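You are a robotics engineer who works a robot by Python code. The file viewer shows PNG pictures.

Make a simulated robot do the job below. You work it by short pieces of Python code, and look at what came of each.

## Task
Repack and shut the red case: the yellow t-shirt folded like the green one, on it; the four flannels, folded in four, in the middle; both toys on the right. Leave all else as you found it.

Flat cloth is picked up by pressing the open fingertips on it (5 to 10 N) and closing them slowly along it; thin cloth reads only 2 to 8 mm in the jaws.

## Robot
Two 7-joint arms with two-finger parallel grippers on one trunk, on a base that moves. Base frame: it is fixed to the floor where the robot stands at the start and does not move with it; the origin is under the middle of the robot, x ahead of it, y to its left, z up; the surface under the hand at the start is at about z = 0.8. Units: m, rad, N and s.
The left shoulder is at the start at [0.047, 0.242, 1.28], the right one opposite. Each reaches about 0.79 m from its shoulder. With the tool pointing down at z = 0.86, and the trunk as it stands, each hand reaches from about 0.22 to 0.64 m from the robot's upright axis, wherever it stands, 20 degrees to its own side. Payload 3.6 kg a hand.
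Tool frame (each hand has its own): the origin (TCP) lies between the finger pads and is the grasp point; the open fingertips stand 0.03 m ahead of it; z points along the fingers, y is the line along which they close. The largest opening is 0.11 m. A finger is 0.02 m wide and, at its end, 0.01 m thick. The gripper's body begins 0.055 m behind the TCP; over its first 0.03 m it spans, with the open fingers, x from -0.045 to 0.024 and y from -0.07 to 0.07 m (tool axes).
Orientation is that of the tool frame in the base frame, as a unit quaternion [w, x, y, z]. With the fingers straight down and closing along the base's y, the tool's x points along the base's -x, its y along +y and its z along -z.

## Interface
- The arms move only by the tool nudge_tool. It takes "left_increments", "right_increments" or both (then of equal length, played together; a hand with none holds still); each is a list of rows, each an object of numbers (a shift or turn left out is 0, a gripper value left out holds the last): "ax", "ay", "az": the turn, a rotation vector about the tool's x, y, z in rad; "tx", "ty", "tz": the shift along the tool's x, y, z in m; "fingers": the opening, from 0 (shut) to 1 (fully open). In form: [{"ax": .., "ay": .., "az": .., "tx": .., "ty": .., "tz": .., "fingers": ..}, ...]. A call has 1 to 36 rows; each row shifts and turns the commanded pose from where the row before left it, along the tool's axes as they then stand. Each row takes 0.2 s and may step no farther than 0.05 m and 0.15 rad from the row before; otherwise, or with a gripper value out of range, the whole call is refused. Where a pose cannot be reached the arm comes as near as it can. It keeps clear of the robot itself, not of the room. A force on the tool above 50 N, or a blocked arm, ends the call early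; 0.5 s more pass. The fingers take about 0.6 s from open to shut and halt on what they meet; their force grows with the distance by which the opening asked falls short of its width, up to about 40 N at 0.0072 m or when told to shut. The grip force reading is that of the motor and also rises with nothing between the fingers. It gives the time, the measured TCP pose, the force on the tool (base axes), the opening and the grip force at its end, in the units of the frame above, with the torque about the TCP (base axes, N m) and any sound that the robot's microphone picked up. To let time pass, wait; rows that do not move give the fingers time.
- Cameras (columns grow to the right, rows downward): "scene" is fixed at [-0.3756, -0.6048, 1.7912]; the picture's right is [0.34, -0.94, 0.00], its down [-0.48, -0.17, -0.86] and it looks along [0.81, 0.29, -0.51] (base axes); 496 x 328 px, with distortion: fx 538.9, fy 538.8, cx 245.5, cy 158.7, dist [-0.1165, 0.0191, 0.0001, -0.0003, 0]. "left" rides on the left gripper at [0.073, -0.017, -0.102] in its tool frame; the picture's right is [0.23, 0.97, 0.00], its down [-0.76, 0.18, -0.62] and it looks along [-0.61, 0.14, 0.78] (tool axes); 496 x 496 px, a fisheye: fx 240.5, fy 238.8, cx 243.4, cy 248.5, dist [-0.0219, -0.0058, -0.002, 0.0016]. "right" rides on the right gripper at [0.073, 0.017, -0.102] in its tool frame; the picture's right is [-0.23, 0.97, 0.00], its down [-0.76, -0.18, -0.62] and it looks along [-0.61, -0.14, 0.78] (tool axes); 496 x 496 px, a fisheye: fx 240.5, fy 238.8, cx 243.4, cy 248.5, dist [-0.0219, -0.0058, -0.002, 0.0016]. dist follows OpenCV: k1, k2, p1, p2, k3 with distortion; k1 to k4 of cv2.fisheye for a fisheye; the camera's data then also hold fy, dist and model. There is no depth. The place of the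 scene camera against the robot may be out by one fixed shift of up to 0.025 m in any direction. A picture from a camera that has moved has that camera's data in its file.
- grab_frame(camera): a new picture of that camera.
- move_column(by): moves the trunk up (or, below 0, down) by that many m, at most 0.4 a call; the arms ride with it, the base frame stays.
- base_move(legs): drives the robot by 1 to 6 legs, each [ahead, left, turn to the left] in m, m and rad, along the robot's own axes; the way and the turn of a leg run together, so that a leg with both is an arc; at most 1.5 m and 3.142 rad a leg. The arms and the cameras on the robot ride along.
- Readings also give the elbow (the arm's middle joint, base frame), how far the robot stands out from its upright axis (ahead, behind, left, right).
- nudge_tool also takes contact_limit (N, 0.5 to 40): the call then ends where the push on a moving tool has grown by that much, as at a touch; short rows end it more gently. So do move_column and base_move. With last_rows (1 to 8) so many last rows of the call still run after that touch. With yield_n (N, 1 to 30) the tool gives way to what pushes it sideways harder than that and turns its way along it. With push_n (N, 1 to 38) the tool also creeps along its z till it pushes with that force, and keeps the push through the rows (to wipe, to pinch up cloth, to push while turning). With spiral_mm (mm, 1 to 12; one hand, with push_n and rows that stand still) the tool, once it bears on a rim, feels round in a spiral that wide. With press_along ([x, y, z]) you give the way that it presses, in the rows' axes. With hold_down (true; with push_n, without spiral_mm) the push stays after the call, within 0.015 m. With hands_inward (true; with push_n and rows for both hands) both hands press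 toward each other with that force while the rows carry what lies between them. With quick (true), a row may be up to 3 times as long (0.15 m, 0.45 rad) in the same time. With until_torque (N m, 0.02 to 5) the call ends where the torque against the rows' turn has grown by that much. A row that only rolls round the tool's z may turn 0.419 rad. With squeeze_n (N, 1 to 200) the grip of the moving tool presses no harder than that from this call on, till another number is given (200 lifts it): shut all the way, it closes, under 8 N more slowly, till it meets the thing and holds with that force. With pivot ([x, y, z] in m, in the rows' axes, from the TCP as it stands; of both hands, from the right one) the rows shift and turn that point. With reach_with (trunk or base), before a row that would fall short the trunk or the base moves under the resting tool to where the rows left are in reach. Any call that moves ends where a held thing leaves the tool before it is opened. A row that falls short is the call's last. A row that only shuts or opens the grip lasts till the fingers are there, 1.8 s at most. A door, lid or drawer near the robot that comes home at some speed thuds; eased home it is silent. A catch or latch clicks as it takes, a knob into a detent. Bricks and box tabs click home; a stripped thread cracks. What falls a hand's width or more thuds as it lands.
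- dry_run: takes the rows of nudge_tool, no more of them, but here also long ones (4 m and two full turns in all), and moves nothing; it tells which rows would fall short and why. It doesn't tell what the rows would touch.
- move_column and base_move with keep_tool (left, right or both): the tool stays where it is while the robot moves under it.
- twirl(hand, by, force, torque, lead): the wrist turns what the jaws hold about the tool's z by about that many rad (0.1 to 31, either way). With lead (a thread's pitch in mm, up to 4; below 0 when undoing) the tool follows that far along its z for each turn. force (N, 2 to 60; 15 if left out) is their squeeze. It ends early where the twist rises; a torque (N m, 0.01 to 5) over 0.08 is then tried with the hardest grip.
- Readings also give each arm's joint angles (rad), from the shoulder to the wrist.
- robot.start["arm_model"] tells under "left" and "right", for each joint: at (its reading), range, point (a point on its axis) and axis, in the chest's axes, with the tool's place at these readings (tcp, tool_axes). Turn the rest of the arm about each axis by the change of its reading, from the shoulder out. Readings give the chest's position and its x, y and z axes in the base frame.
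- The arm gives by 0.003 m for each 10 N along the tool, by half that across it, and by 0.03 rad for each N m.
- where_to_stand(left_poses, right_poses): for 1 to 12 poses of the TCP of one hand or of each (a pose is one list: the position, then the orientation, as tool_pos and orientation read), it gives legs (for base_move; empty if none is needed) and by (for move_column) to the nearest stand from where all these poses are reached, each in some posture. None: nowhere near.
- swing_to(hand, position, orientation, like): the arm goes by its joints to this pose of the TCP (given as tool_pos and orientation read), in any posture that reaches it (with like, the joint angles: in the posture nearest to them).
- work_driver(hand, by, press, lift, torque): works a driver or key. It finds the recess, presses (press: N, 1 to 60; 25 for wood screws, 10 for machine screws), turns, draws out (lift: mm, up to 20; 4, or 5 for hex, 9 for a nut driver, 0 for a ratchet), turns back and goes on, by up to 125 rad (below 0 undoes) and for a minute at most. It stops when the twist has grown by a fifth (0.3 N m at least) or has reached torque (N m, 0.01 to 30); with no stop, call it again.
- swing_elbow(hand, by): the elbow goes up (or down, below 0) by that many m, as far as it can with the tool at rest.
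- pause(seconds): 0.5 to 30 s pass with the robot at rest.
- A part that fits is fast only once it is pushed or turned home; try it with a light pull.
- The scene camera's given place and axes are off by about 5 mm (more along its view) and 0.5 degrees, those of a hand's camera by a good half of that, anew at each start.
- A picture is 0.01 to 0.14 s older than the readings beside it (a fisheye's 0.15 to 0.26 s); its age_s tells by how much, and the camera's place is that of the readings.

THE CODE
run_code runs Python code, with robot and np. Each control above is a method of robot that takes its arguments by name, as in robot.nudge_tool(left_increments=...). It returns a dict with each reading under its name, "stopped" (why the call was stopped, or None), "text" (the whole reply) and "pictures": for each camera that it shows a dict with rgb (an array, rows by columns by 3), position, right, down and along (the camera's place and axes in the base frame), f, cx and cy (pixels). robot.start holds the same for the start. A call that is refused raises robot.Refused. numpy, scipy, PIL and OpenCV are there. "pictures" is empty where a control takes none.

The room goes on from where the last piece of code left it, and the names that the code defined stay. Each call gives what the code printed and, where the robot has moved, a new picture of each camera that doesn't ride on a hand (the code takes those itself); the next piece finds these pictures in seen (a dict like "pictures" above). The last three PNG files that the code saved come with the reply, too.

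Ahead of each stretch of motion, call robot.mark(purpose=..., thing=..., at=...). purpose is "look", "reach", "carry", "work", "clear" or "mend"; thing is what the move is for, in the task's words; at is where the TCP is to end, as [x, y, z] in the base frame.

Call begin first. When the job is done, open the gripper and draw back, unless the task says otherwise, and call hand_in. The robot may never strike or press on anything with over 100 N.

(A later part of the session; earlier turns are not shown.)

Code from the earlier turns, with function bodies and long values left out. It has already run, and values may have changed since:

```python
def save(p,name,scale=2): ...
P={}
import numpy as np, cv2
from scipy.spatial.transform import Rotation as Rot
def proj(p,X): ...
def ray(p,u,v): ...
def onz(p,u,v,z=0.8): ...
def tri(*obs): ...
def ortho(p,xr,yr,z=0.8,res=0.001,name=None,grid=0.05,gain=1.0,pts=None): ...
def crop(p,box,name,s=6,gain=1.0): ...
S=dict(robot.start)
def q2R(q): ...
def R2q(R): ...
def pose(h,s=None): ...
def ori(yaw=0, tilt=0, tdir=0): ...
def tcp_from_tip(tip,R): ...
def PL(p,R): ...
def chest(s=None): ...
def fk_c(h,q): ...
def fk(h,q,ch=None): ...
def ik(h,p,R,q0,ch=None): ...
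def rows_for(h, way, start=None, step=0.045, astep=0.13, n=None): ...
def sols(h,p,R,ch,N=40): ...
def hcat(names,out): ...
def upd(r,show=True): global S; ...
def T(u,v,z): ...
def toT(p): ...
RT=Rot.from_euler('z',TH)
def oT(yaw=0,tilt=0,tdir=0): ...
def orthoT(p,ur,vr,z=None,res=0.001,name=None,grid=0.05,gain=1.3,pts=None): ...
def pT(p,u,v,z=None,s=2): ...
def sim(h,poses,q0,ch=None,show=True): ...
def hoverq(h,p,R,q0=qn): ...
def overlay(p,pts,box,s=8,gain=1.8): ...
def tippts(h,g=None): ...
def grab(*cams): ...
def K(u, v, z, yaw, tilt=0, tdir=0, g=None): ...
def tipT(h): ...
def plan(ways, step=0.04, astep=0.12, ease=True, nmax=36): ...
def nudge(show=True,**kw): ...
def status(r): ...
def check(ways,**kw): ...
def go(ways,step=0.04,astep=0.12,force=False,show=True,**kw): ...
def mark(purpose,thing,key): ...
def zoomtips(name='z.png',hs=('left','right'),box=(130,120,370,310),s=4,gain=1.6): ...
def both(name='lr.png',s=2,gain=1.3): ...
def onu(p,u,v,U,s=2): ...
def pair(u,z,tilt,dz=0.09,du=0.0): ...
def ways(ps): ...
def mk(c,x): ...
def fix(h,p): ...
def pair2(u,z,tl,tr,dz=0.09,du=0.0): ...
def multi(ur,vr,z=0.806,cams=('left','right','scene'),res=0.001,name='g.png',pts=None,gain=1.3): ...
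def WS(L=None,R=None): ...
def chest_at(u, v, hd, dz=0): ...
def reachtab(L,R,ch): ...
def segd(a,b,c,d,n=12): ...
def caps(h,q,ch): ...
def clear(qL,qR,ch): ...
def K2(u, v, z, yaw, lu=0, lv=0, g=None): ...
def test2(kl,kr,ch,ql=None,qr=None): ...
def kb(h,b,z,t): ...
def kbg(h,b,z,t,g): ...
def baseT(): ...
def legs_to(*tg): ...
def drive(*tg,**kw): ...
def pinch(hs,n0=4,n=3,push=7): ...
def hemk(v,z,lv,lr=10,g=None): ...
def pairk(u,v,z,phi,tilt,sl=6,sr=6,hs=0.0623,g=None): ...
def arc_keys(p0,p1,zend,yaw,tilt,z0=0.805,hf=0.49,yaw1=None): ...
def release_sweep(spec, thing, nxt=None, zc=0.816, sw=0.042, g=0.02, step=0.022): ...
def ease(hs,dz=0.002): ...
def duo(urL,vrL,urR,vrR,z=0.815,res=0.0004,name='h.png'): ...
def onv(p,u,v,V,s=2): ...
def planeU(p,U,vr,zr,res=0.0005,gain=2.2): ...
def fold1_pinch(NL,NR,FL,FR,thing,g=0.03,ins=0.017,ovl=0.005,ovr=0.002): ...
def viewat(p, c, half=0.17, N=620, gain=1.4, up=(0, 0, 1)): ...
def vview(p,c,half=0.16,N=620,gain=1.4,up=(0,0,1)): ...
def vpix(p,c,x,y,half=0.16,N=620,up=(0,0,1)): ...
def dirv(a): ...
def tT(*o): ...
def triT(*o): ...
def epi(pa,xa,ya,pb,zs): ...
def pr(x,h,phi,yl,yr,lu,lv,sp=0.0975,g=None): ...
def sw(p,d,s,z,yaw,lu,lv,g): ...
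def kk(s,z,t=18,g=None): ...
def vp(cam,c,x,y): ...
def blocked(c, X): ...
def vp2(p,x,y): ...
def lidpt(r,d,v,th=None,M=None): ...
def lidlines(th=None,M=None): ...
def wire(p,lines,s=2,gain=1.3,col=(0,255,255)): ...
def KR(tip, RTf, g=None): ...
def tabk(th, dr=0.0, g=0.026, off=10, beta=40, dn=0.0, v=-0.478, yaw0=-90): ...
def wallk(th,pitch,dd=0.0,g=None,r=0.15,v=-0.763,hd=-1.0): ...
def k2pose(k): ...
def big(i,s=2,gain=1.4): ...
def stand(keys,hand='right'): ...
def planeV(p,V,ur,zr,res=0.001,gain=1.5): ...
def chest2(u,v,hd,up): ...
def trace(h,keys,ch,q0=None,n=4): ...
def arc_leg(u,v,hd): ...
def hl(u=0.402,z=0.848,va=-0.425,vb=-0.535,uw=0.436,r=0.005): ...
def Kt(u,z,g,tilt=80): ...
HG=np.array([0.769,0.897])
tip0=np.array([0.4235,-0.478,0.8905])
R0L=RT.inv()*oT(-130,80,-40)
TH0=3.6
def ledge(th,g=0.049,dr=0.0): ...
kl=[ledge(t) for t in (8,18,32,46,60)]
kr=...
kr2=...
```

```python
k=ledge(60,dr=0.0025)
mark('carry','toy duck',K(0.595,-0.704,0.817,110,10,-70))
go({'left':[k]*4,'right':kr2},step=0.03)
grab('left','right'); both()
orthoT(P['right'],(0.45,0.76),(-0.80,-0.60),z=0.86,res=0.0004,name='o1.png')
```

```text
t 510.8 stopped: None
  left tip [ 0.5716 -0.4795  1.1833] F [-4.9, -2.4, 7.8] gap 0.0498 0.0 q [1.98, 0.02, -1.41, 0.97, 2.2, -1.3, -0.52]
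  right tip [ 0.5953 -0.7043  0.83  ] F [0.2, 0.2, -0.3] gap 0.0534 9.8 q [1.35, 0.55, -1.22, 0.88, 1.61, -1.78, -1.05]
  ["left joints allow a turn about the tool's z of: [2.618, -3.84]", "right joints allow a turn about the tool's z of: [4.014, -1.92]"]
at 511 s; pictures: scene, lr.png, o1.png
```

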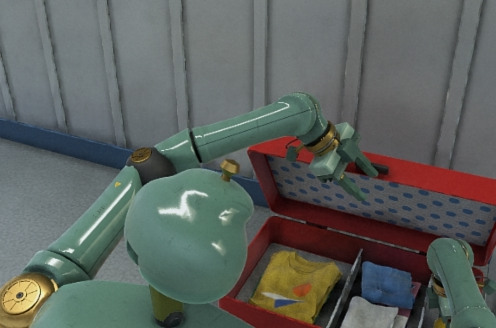

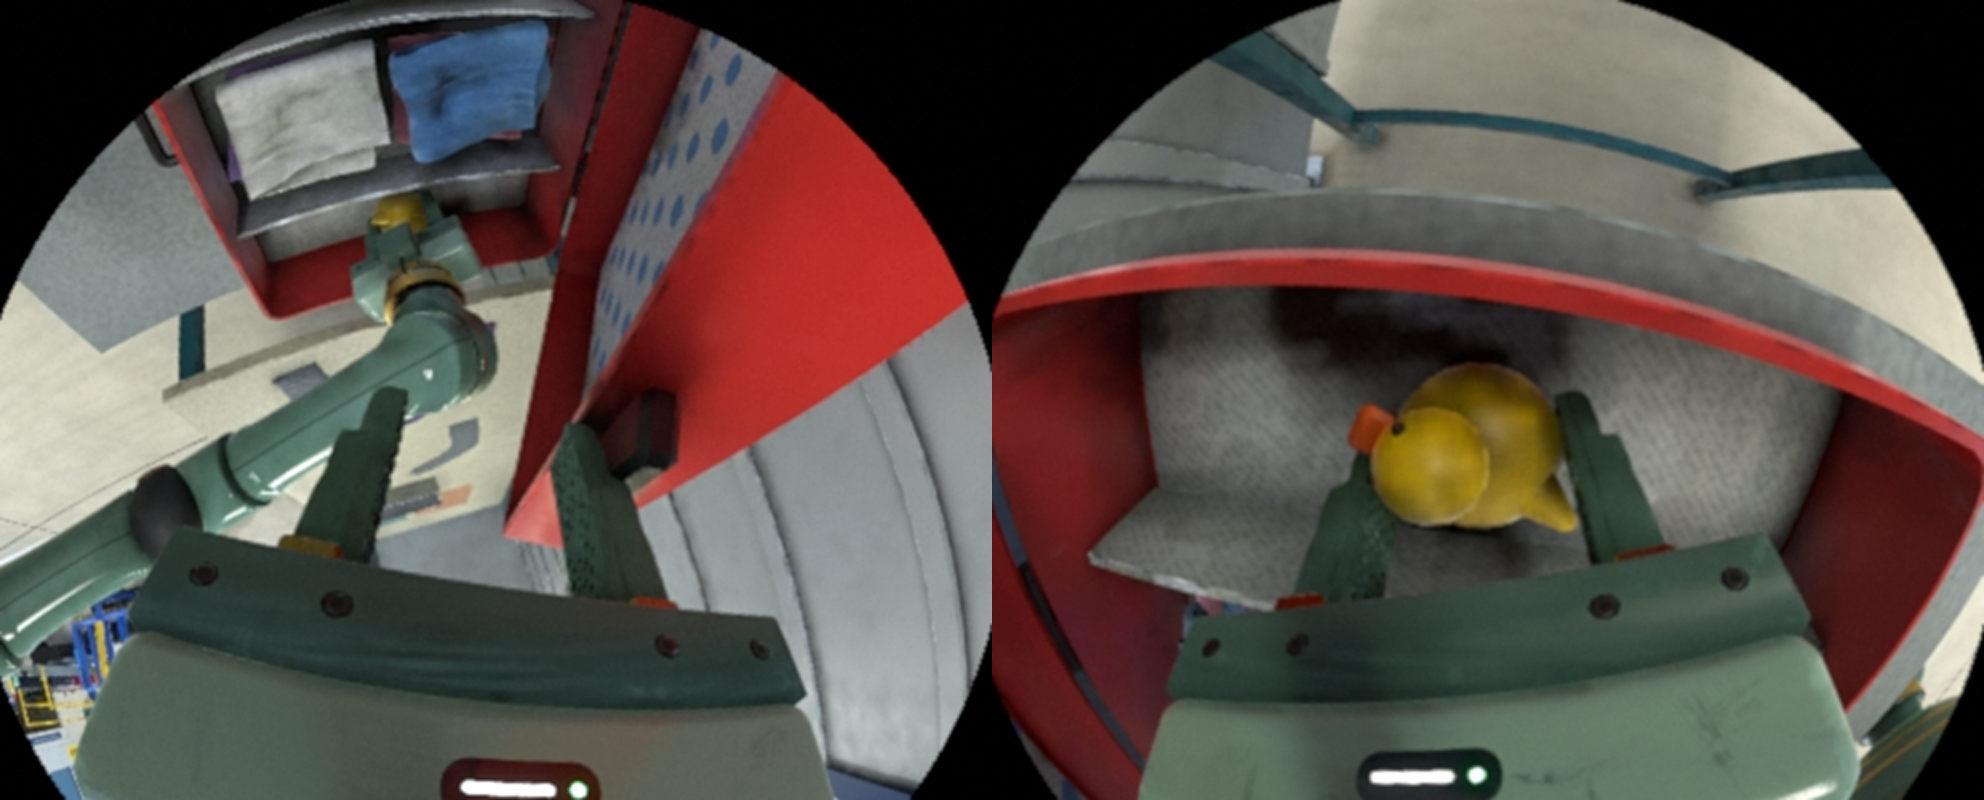

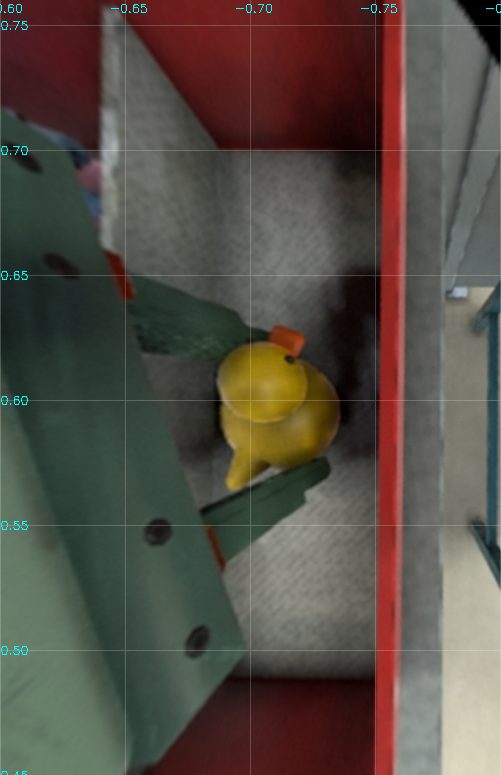

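```python
kr=[K(0.592,-0.702,0.865,110,10,-70,g=0.07),K(0.56,-0.695,0.92,104,10,-55,g=0.068),K(0.44,-0.62,0.935,85,10,-10,g=0.062),K(0.35,-0.42,0.92,60,10,35,g=0.058),K(0.328,-0.274,0.875,50,10,50,g=0.056)]
check({'right':kr+[K(0.336,-0.264,0.814,50,10,50)]},step=0.05,astep=0.2)
go({'right':[K(0.597,-0.704,0.813,110,10,-70)]},step=0.006,contact_limit=3)
ZD=tipT('right')[2]
mark('clear','toy duck',kr[1])
nudge(right_increments=[{'fingers':0.56},{'fingers':0.64}],show=False)
mark('reach','toy bus',K(0.336,-0.264,0.814,50,10,50))
go({'right':kr},step=0.04)
grab('left','right'); both()
orthoT(P['right'],(0.24,0.44),(-0.37,-0.17),z=0.838,res=0.0004,name='o1.png')
```

```text
18 rows: every row is in reach
t 512.3 stopped: stopped in row 4 (right hand): the force on the tool changed by as much as was asked; the commanded pose now lies on the row's line, as far along as the tool got
  left tip [ 0.5723 -0.479   1.1844] F [-2.4, 0.6, 3.3] gap 0.0498 0.1 q [1.98, 0.02, -1.41, 0.97, 2.2, -1.3, -0.52]
  right tip [ 0.5974 -0.7031  0.8163] F [0.2, 0.7, 0.7] gap 0.0534 9.1 q [1.33, 0.52, -1.22, 0.84, 1.58, -1.73, -1.08]
  ["right joints allow a turn about the tool's z of: [4.014, -1.92]", "stopped in row 4 (right hand): the force on the tool changed by as much as was asked; the commanded pose now lies on the row's line, as far along as the tool got"]
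t 517.3 stopped: None
  left tip [ 0.572  -0.479   1.1841] F [-2.8, 0.7, 3.9] gap 0.0498 0.1 q [1.98, 0.02, -1.41, 0.97, 2.2, -1.3, -0.52]
  right tip [ 0.3259 -0.2736  0.8729] F [0.2, 0.0, -0.2] gap 0.0555 0.0 q [1.41, 0.1, -1.58, 1.88, 1.71, -1.84, 1.49]
  ["right joints allow a turn about the tool's z of: [1.571, -4.538]"]
at 517 s; pictures: scene, lr.png, o1.png
```

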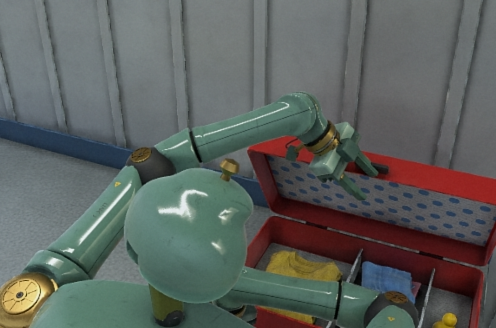

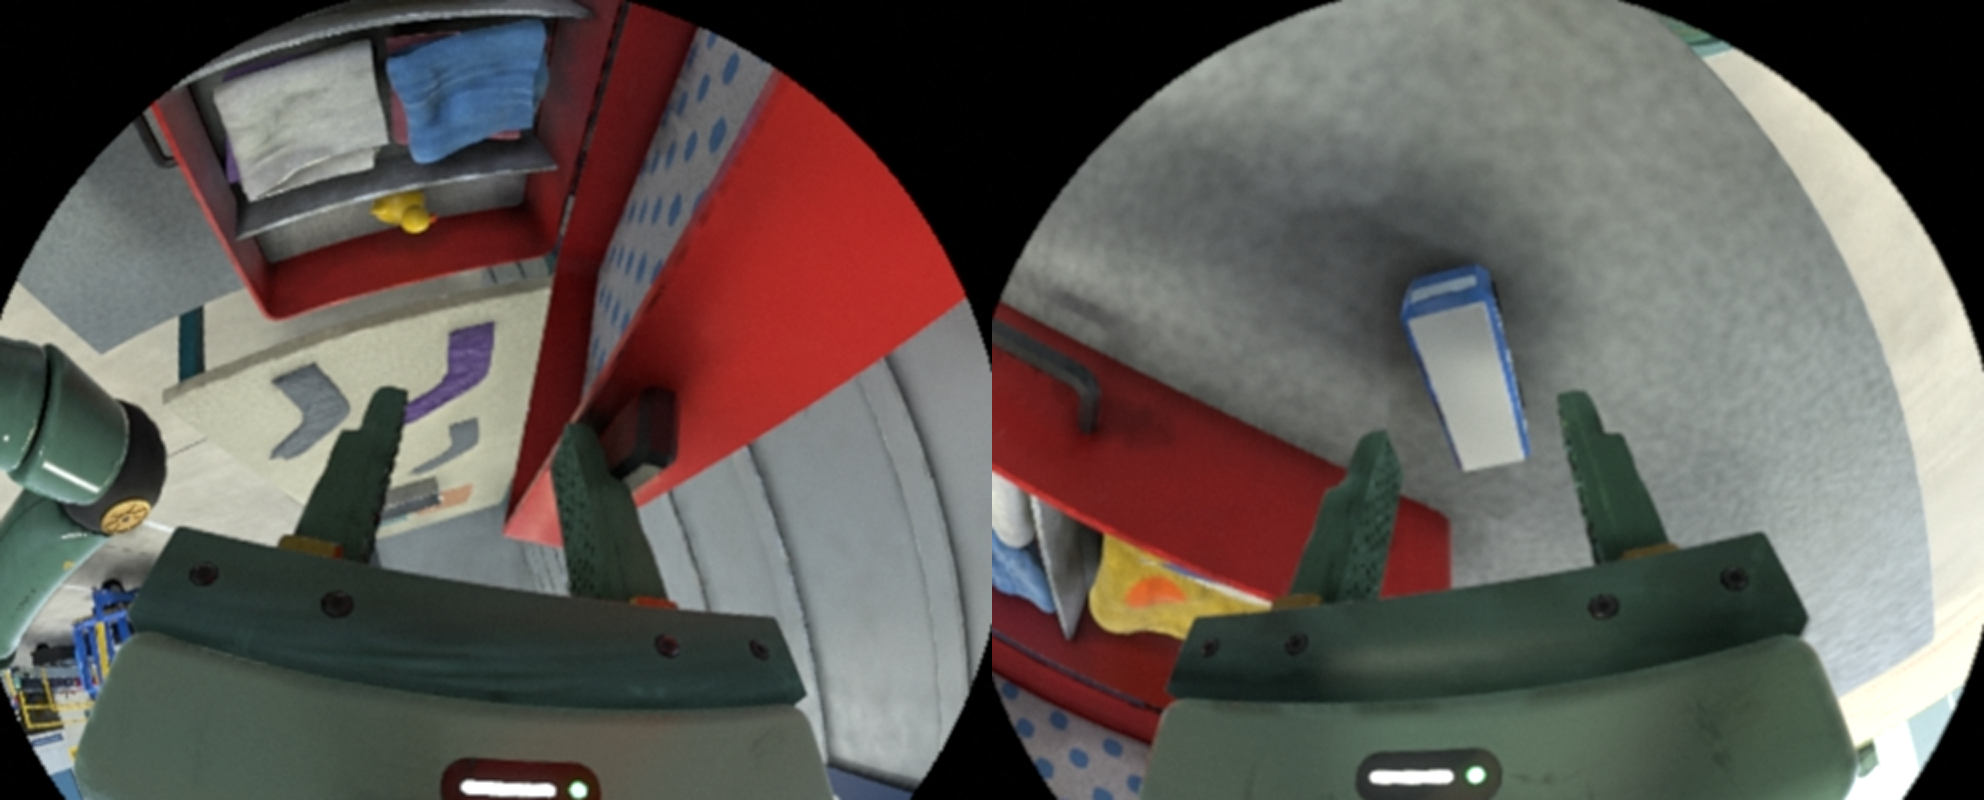

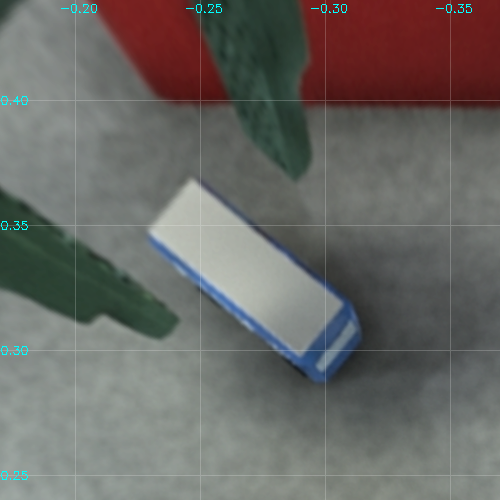

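```python
go({'right':[K(0.333,-0.269,0.84,51,10,51,g=0.055),K(0.335,-0.2665,0.816,51,10,51,g=0.055)]},step=0.025,show=False)
robot.mark(purpose='work',thing='toy bus',at=list(map(float,S['right_tool_pos'])))
nudge(right_increments=[{'fingers':0.0}],squeeze_n=18)
assert 0.03<S['right_finger_gap']<0.04
kr=[K(0.332,-0.272,0.865,50,10,50),K(0.34,-0.38,0.925,42,10,42),K(0.41,-0.58,0.94,18,10,18),K(0.495,-0.688,0.925,2,10,2),K(0.503,-0.694,0.875,0,10,0),K(0.505,-0.694,0.835,0,10,0)]
mark('carry','toy bus',K(0.505,-0.694,0.82,0,10,0))
go({'right':kr},step=0.038)
grab('left','right'); both()
```

```text
t 520.0 stopped: None
  left tip [ 0.5721 -0.479   1.1841] F [-2.6, 0.6, 3.8] gap 0.0498 0.0 q [1.98, 0.02, -1.41, 0.97, 2.2, -1.3, -0.52]
  right tip [ 0.3348 -0.2672  0.8164] F [0.0, 0.1, 0.7] gap 0.0333 15.7 q [1.28, 0.09, -1.61, 1.76, 1.54, -1.77, 1.35]
  ["right joints allow a turn about the tool's z of: [1.571, -4.363]"]
t 524.0 stopped: None
  left tip [ 0.5722 -0.4789  1.1842] F [-2.8, 1.0, 3.8] gap 0.0498 0.0 q [1.98, 0.02, -1.41, 0.97, 2.2, -1.3, -0.52]
  right tip [ 0.5039 -0.6949  0.8355] F [0.1, 0.2, -0.4] gap 0.0333 16.0 q [1.28, 0.99, -1.36, 1.6, 1.66, -1.53, 1.09]
  ["right joints allow a turn about the tool's z of: [1.92, -4.014]"]
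at 524 s; pictures: scene, lr.png
```

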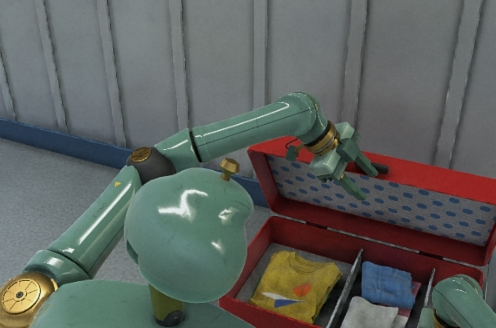

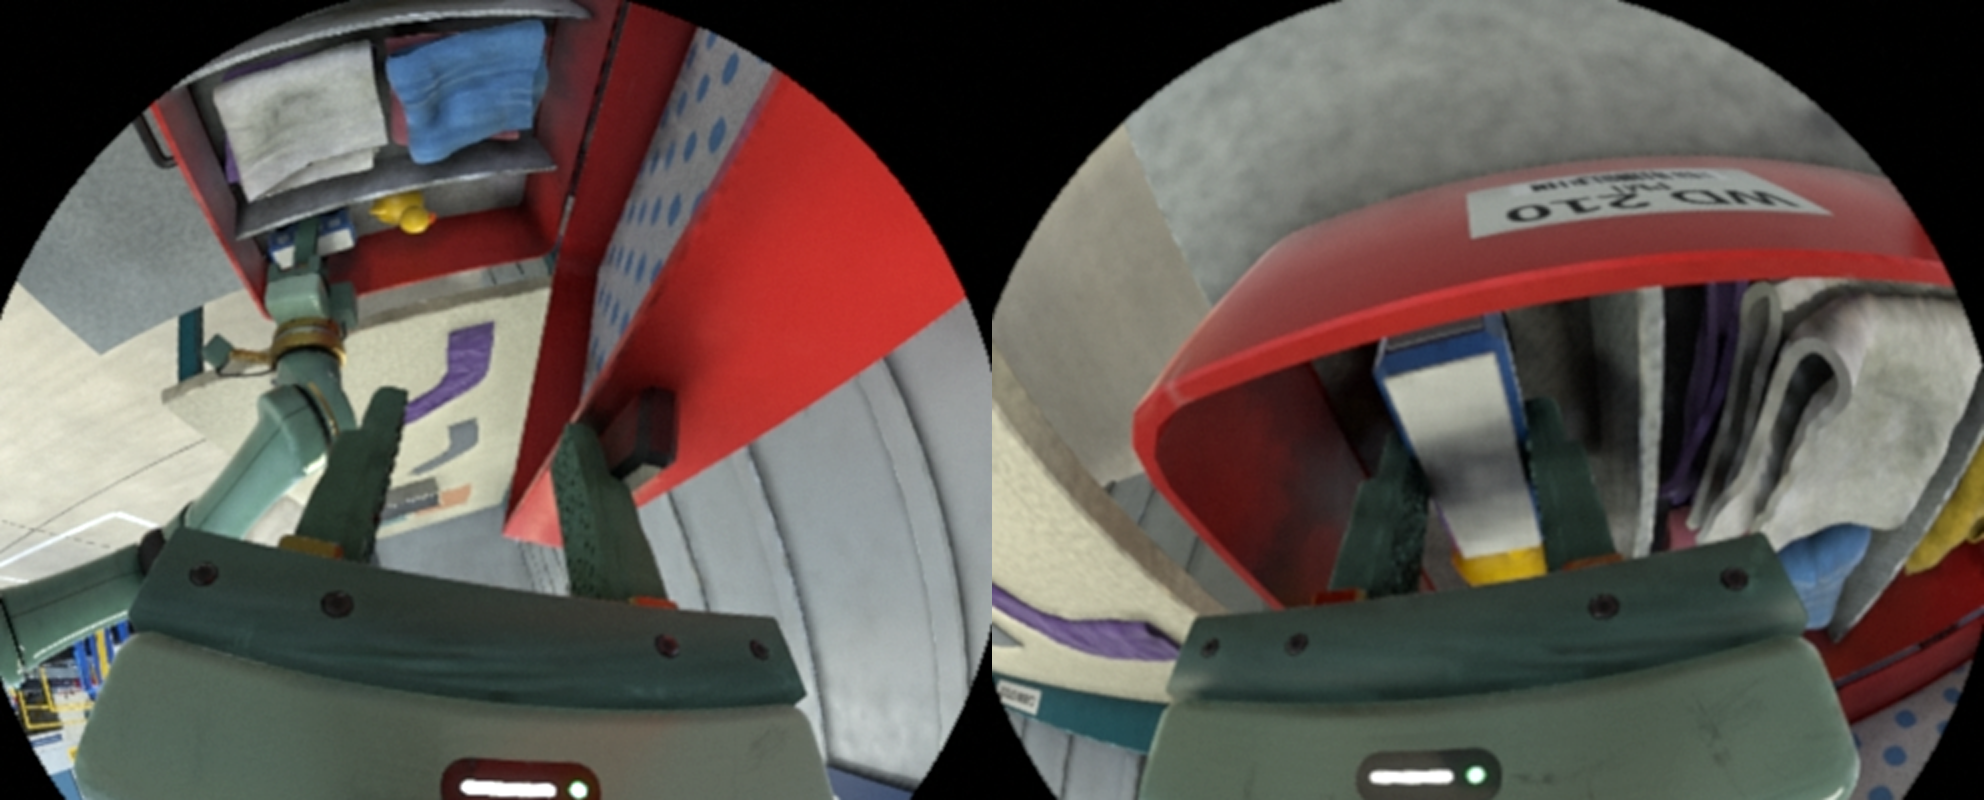

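```python
go({'right':[K(0.505,-0.695,0.817,0,10,0)]},step=0.006,contact_limit=3)
kr=[K(0.499,-0.695,0.87,0,10,0,g=0.05),K(0.48,-0.695,0.935,5,10,0,g=0.05),K(0.44,-0.70,1.0,15,8,0,g=0.07)]
mark('clear','toy bus',kr[-1])
nudge(right_increments=[{'fingers':0.38},{'fingers':0.46}],squeeze_n=200,show=False)
go({'right':kr},step=0.04)
grab('scene','left','right'); both()
crop(P['scene'],(215,190,496,328),'c1.png',s=6,gain=1.3)
crop(P['left'],(70,0,310,170),'c2.png',s=7,gain=1.6)
```

```text
t 525.5 stopped: stopped in row 5 (right hand): the force on the tool changed by as much as was asked; the commanded pose now lies on the row's line, as far along as the tool got
  left tip [ 0.5721 -0.479   1.1842] F [-2.4, 1.3, 2.5] gap 0.0498 0.0 q [1.98, 0.02, -1.41, 0.98, 2.19, -1.3, -0.52]
  right tip [ 0.505  -0.6946  0.8227] F [-0.2, 0.1, 1.0] gap 0.0333 15.0 q [1.26, 0.98, -1.36, 1.58, 1.64, -1.5, 1.07]
  ["right joints allow a turn about the tool's z of: [1.92, -4.014]", "stopped in row 5 (right hand): the force on the tool changed by as much as was asked; the commanded pose now lies on the row's line, as far along as the tool got"]
t 528.3 stopped: None
  left tip [ 0.5721 -0.479   1.1842] F [-2.4, 1.1, 2.5] gap 0.0498 0.0 q [1.98, 0.02, -1.41, 0.98, 2.19, -1.3, -0.52]
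  right tip [ 0.4383 -0.6998  1.0001] F [0.3, 0.2, -0.2] gap 0.0702 0.0 q [1.6, 1.2, -1.29, 1.94, 2.14, -2.0, 1.13]
  ["right joints allow a turn about the tool's z of: [1.92, -4.538]"]
at 528 s; pictures: scene, lr.png, c1.png, c2.png
```

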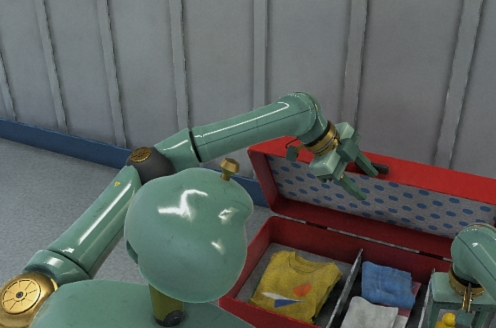

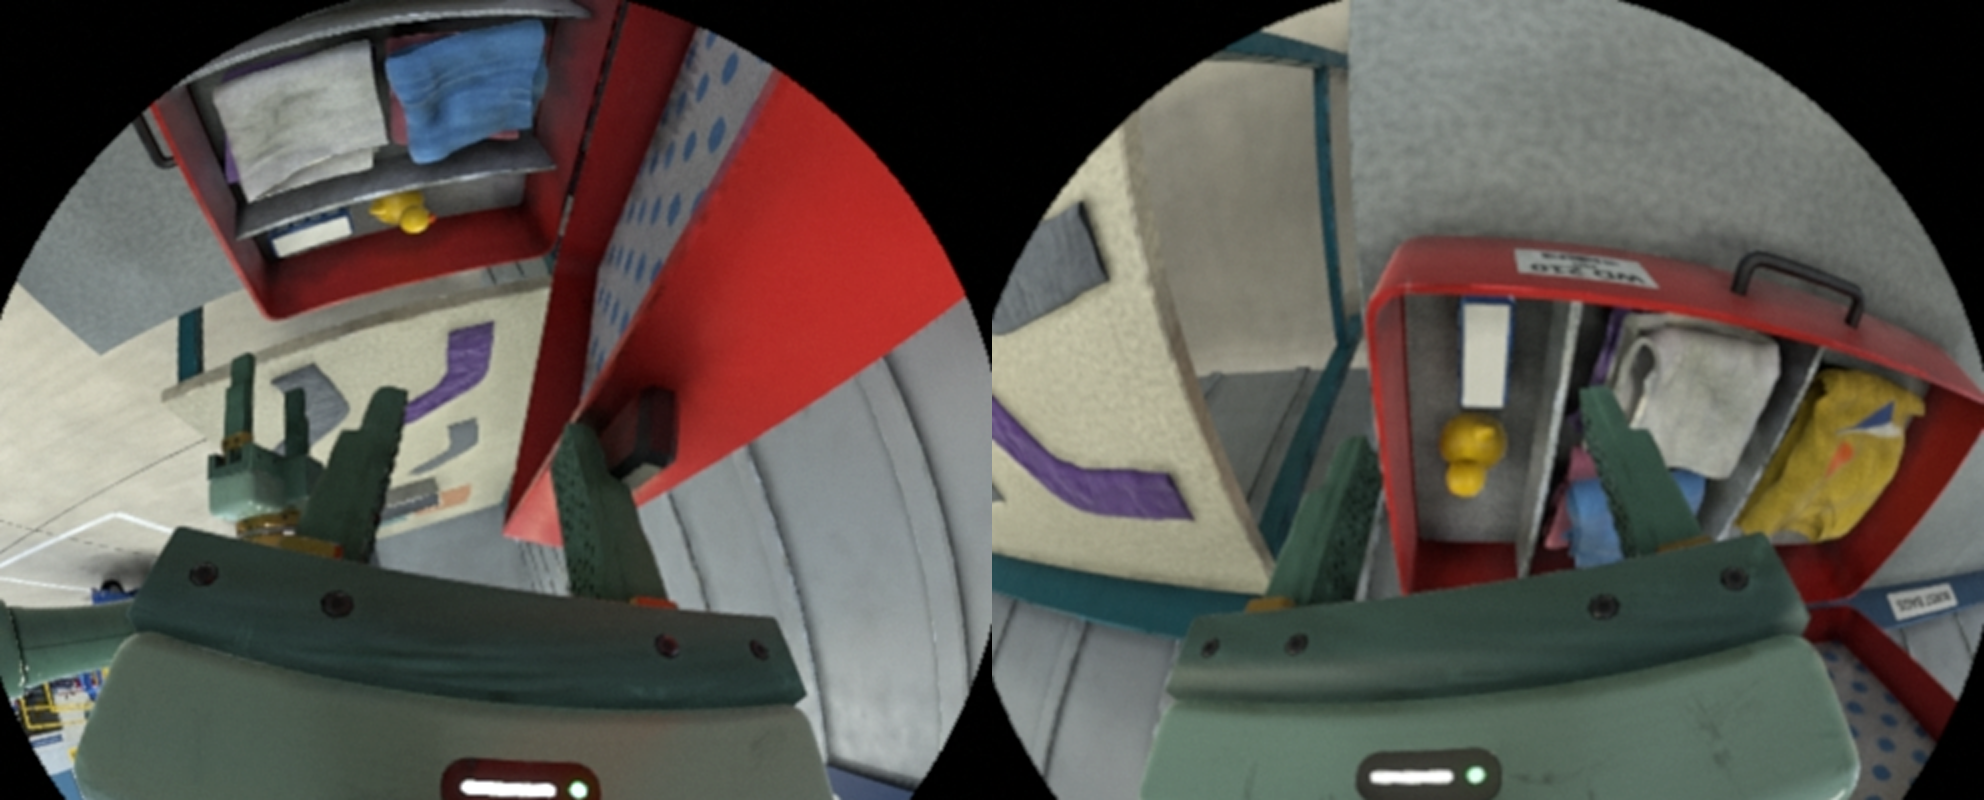

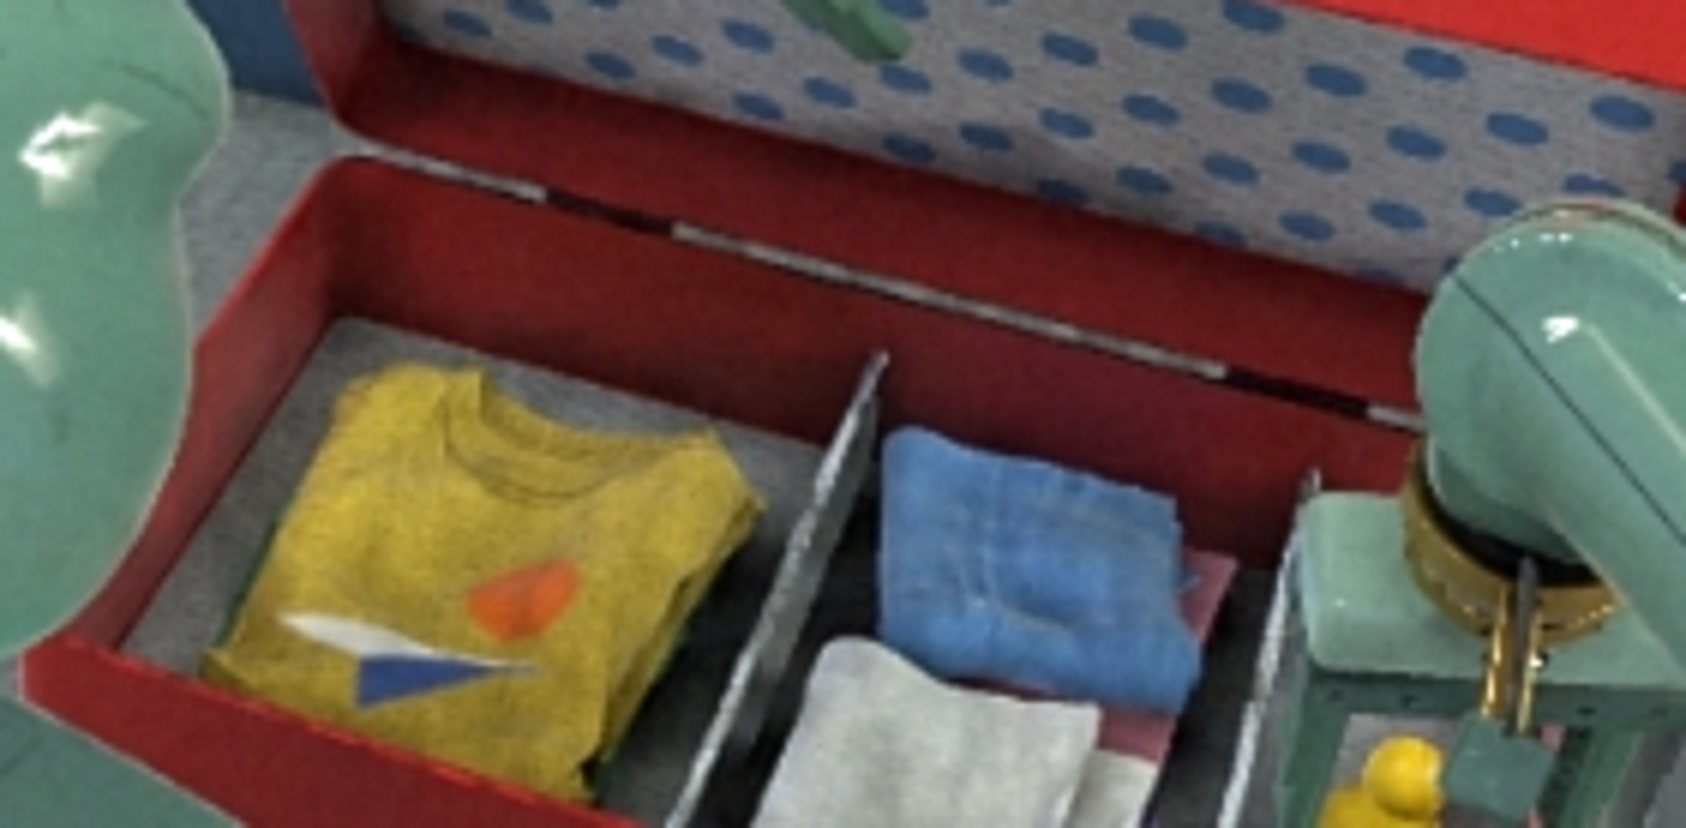

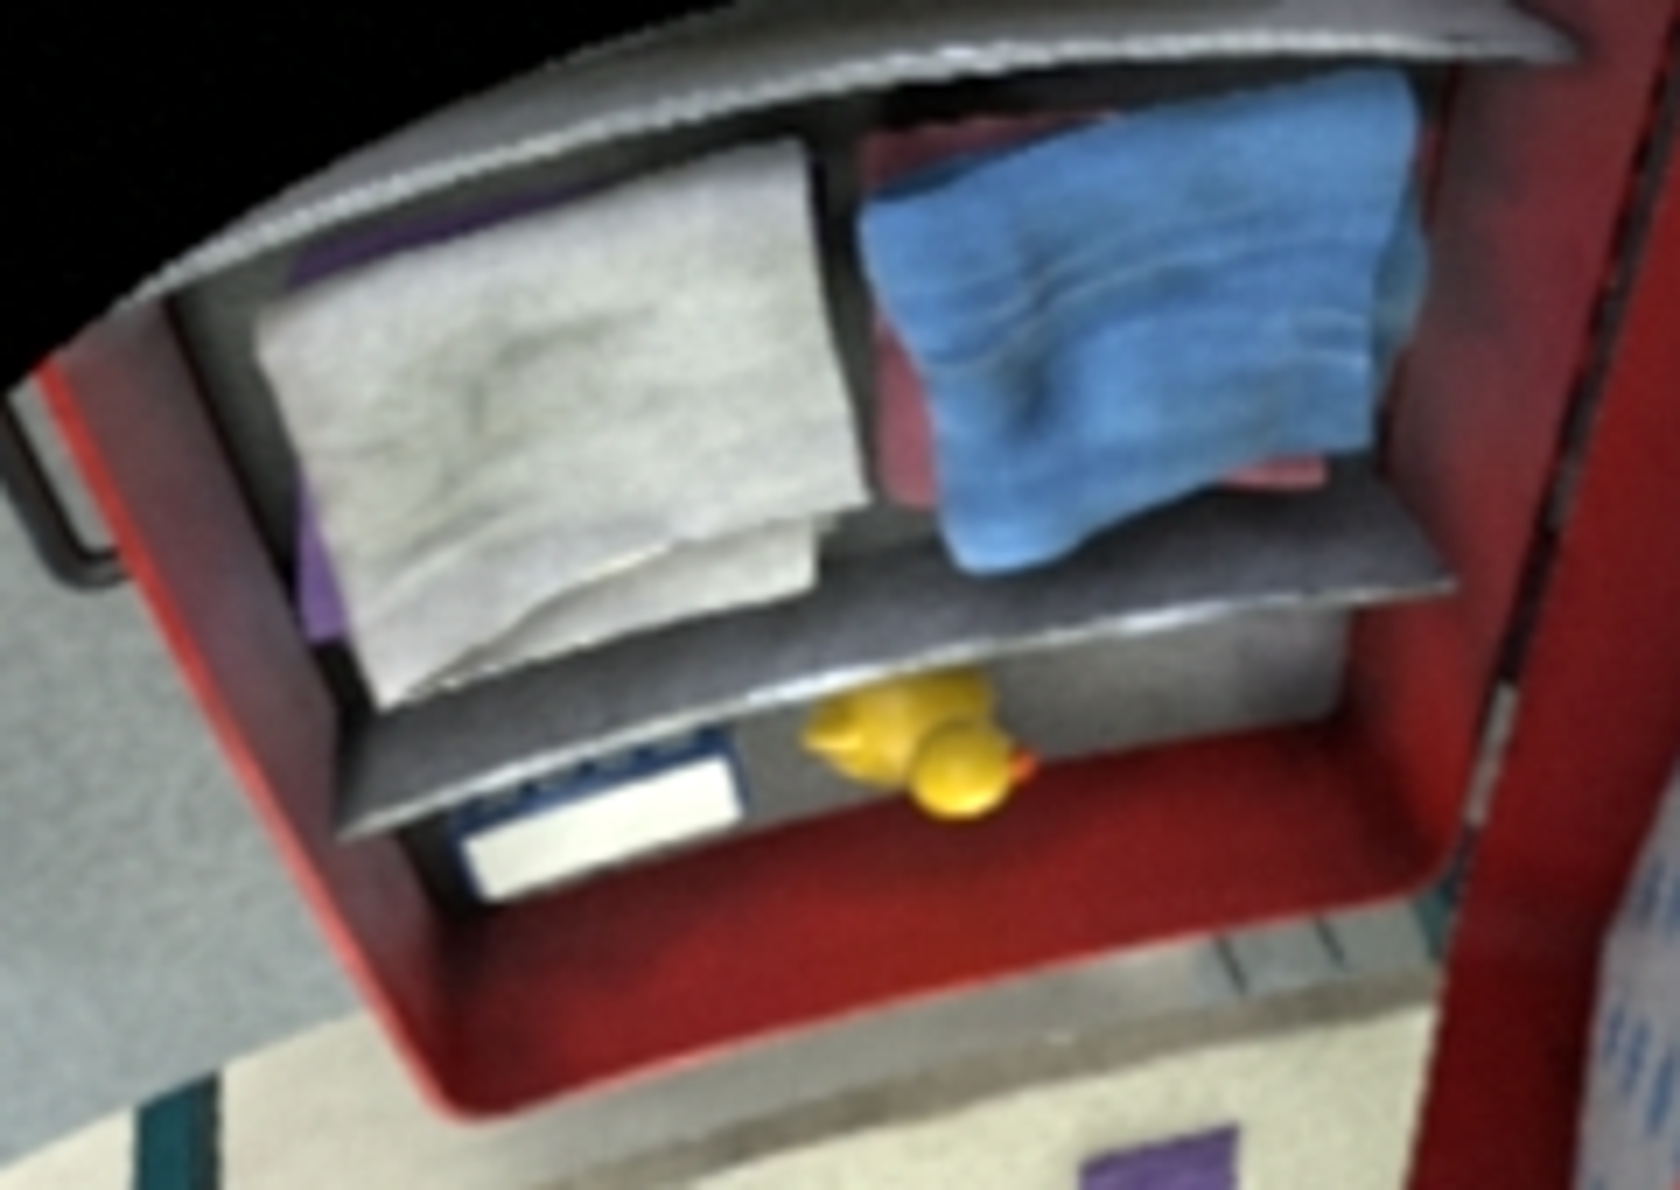

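```python
kl=[ledge(54,dr=0.003),ledge(42,dr=0.003),ledge(28,dr=0.003),ledge(15,g=0.035,dr=0.003),ledge(6,g=0.018,dr=0.002)]
kr=[K(0.39,-0.715,1.005,20,6,0,g=0.09),K(0.345,-0.735,1.01,24,4,0,g=0.11),K(0.325,-0.745,1.01,25,3,0,g=0.11),K(0.32,-0.748,1.01,25,3,0,g=0.11),K(0.32,-0.748,1.01,25,3,0,g=0.11)]
mark('work','lid of the red case',ledge(-0.7,g=0.014,dr=0.002))
go({'left':kl,'right':kr},step=0.022)
go({'left':[ledge(2.5,g=0.014,dr=0.002),ledge(-0.7,g=0.014,dr=0.002)]},step=0.005)
grab('left','right'); both()
```

```text
t 532.1 stopped: None
  left tip [ 0.4232 -0.4783  0.9201] F [-1.6, -0.2, -0.3] gap 0.0183 0.1 q [1.36, 0.2, -1.96, 1.95, -0.03, -1.36, 0.62]
  right tip [ 0.3218 -0.7486  1.0104] F [0.3, 0.2, -0.1] gap 0.1083 0.1 q [1.6, 1.56, -1.25, 2.22, 2.36, -2.08, 0.92]
  ["left joints allow a turn about the tool's z of: [4.538, -3.84]", "right joints allow a turn about the tool's z of: [2.094, -3.84]"]
t 534.5 stopped: None
  left tip [ 0.4227 -0.4776  0.882 ] F [-0.7, 0.6, 1.0] gap 0.0153 0.1 q [1.26, 0.16, -2.05, 1.8, -0.25, -1.38, 0.69]
  right tip [ 0.3219 -0.7483  1.0102] F [0.3, 0.3, -0.1] gap 0.1083 0.0 q [1.6, 1.56, -1.25, 2.21, 2.35, -2.07, 0.92]
  ["left joints allow a turn about the tool's z of: [4.363, -4.363]"]
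at 534 s; pictures: scene, lr.png
```

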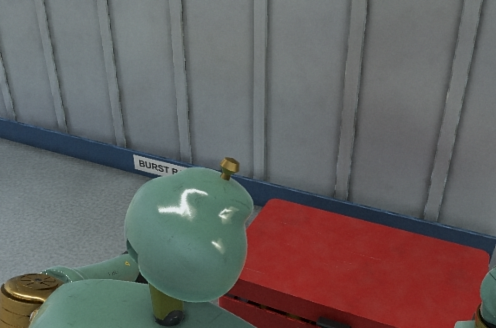

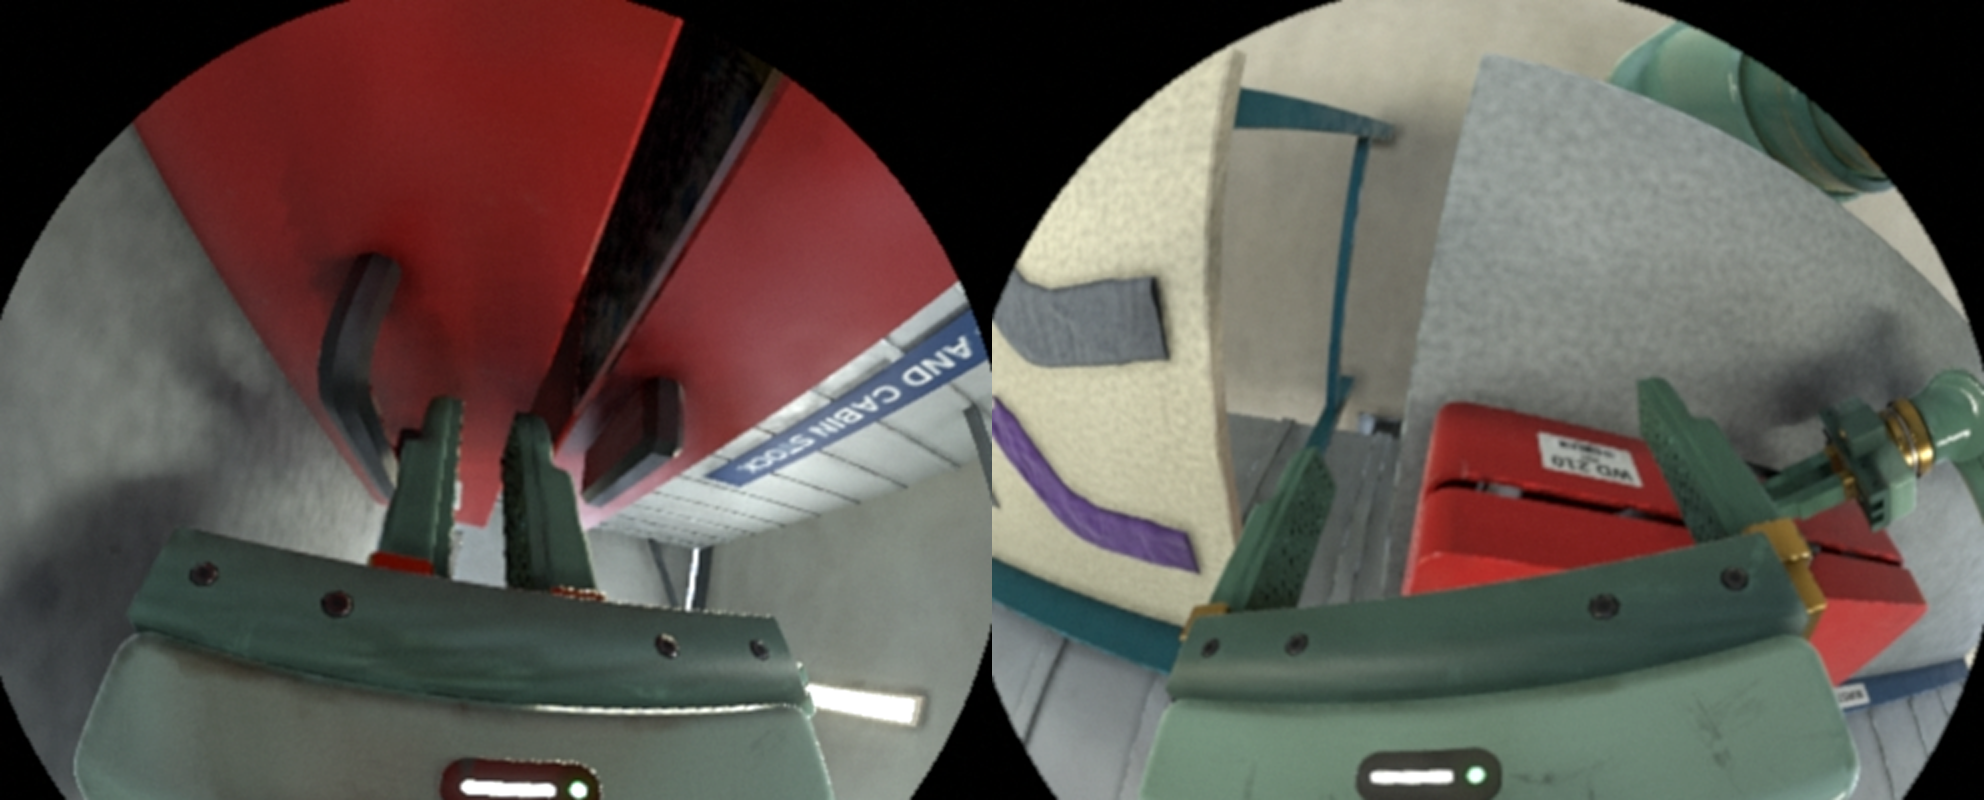

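```python
import inspect
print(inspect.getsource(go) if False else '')
P=grab('scene','left','right'); both()
print(tipT('left') if callable(tipT) else tipT)
```

```text
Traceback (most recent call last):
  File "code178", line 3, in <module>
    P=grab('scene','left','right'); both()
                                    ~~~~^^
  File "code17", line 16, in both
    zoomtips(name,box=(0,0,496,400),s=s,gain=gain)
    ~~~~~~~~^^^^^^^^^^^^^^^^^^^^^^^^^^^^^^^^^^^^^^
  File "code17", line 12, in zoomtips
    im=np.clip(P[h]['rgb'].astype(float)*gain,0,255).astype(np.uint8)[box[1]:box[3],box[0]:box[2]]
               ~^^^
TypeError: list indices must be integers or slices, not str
at 534 s; pictures: none, as the robot has not moved
```

```python
print(type(P), len(P))
P={}
r=grab('scene','left','right')
print(type(P), list(P.keys()))
both()
try:
    print(tipT('left'))
except Exception as e: print(e)
import dis
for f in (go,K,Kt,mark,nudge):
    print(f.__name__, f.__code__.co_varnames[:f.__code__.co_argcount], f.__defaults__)
```

```text
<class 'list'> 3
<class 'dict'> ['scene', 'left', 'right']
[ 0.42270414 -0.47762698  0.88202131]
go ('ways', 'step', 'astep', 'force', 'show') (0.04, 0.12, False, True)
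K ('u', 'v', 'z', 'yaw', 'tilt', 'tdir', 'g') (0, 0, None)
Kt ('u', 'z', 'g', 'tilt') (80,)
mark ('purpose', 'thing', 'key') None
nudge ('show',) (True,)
at 534 s; pictures: lr.png
```

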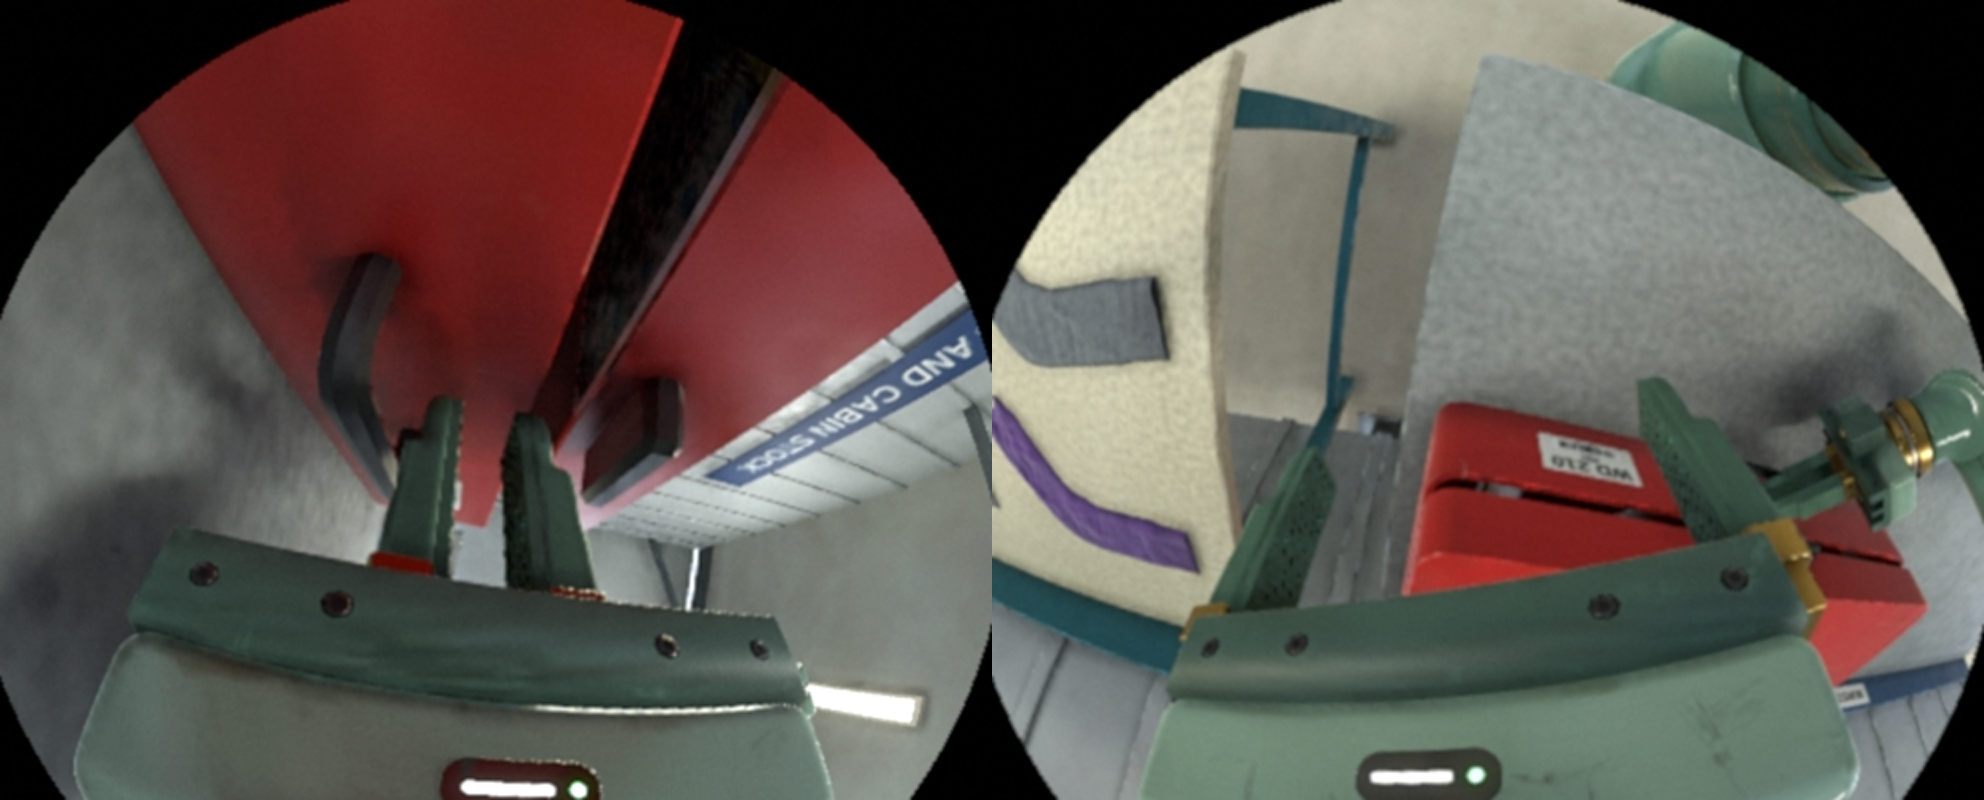

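```python
mark('reach','red case lid tab',Kt(0.423,0.96,0.014))
go({'left':[Kt(0.392,0.884,0.014),Kt(0.388,0.93,0.014),Kt(0.40,0.962,0.014),Kt(0.423,0.96,0.014)]},step=0.02)
print(tipT('left'))
grab('left','right'); both()
```

```text
t 536.4 stopped: None
  left tip [ 0.4227 -0.478   0.9605] F [-0.7, 0.7, 1.0] gap 0.0153 0.1 q [1.39, 0.21, -1.9, 2.02, 0.02, -1.4, 0.54]
  right tip [ 0.3217 -0.7484  1.0103] F [0.3, 0.3, 0.0] gap 0.1083 0.0 q [1.6, 1.56, -1.25, 2.22, 2.35, -2.07, 0.92]
  ["left joints allow a turn about the tool's z of: [4.538, -3.491]"]
[ 0.42272689 -0.47802893  0.96050322]
at 536 s; pictures: scene, lr.png
```

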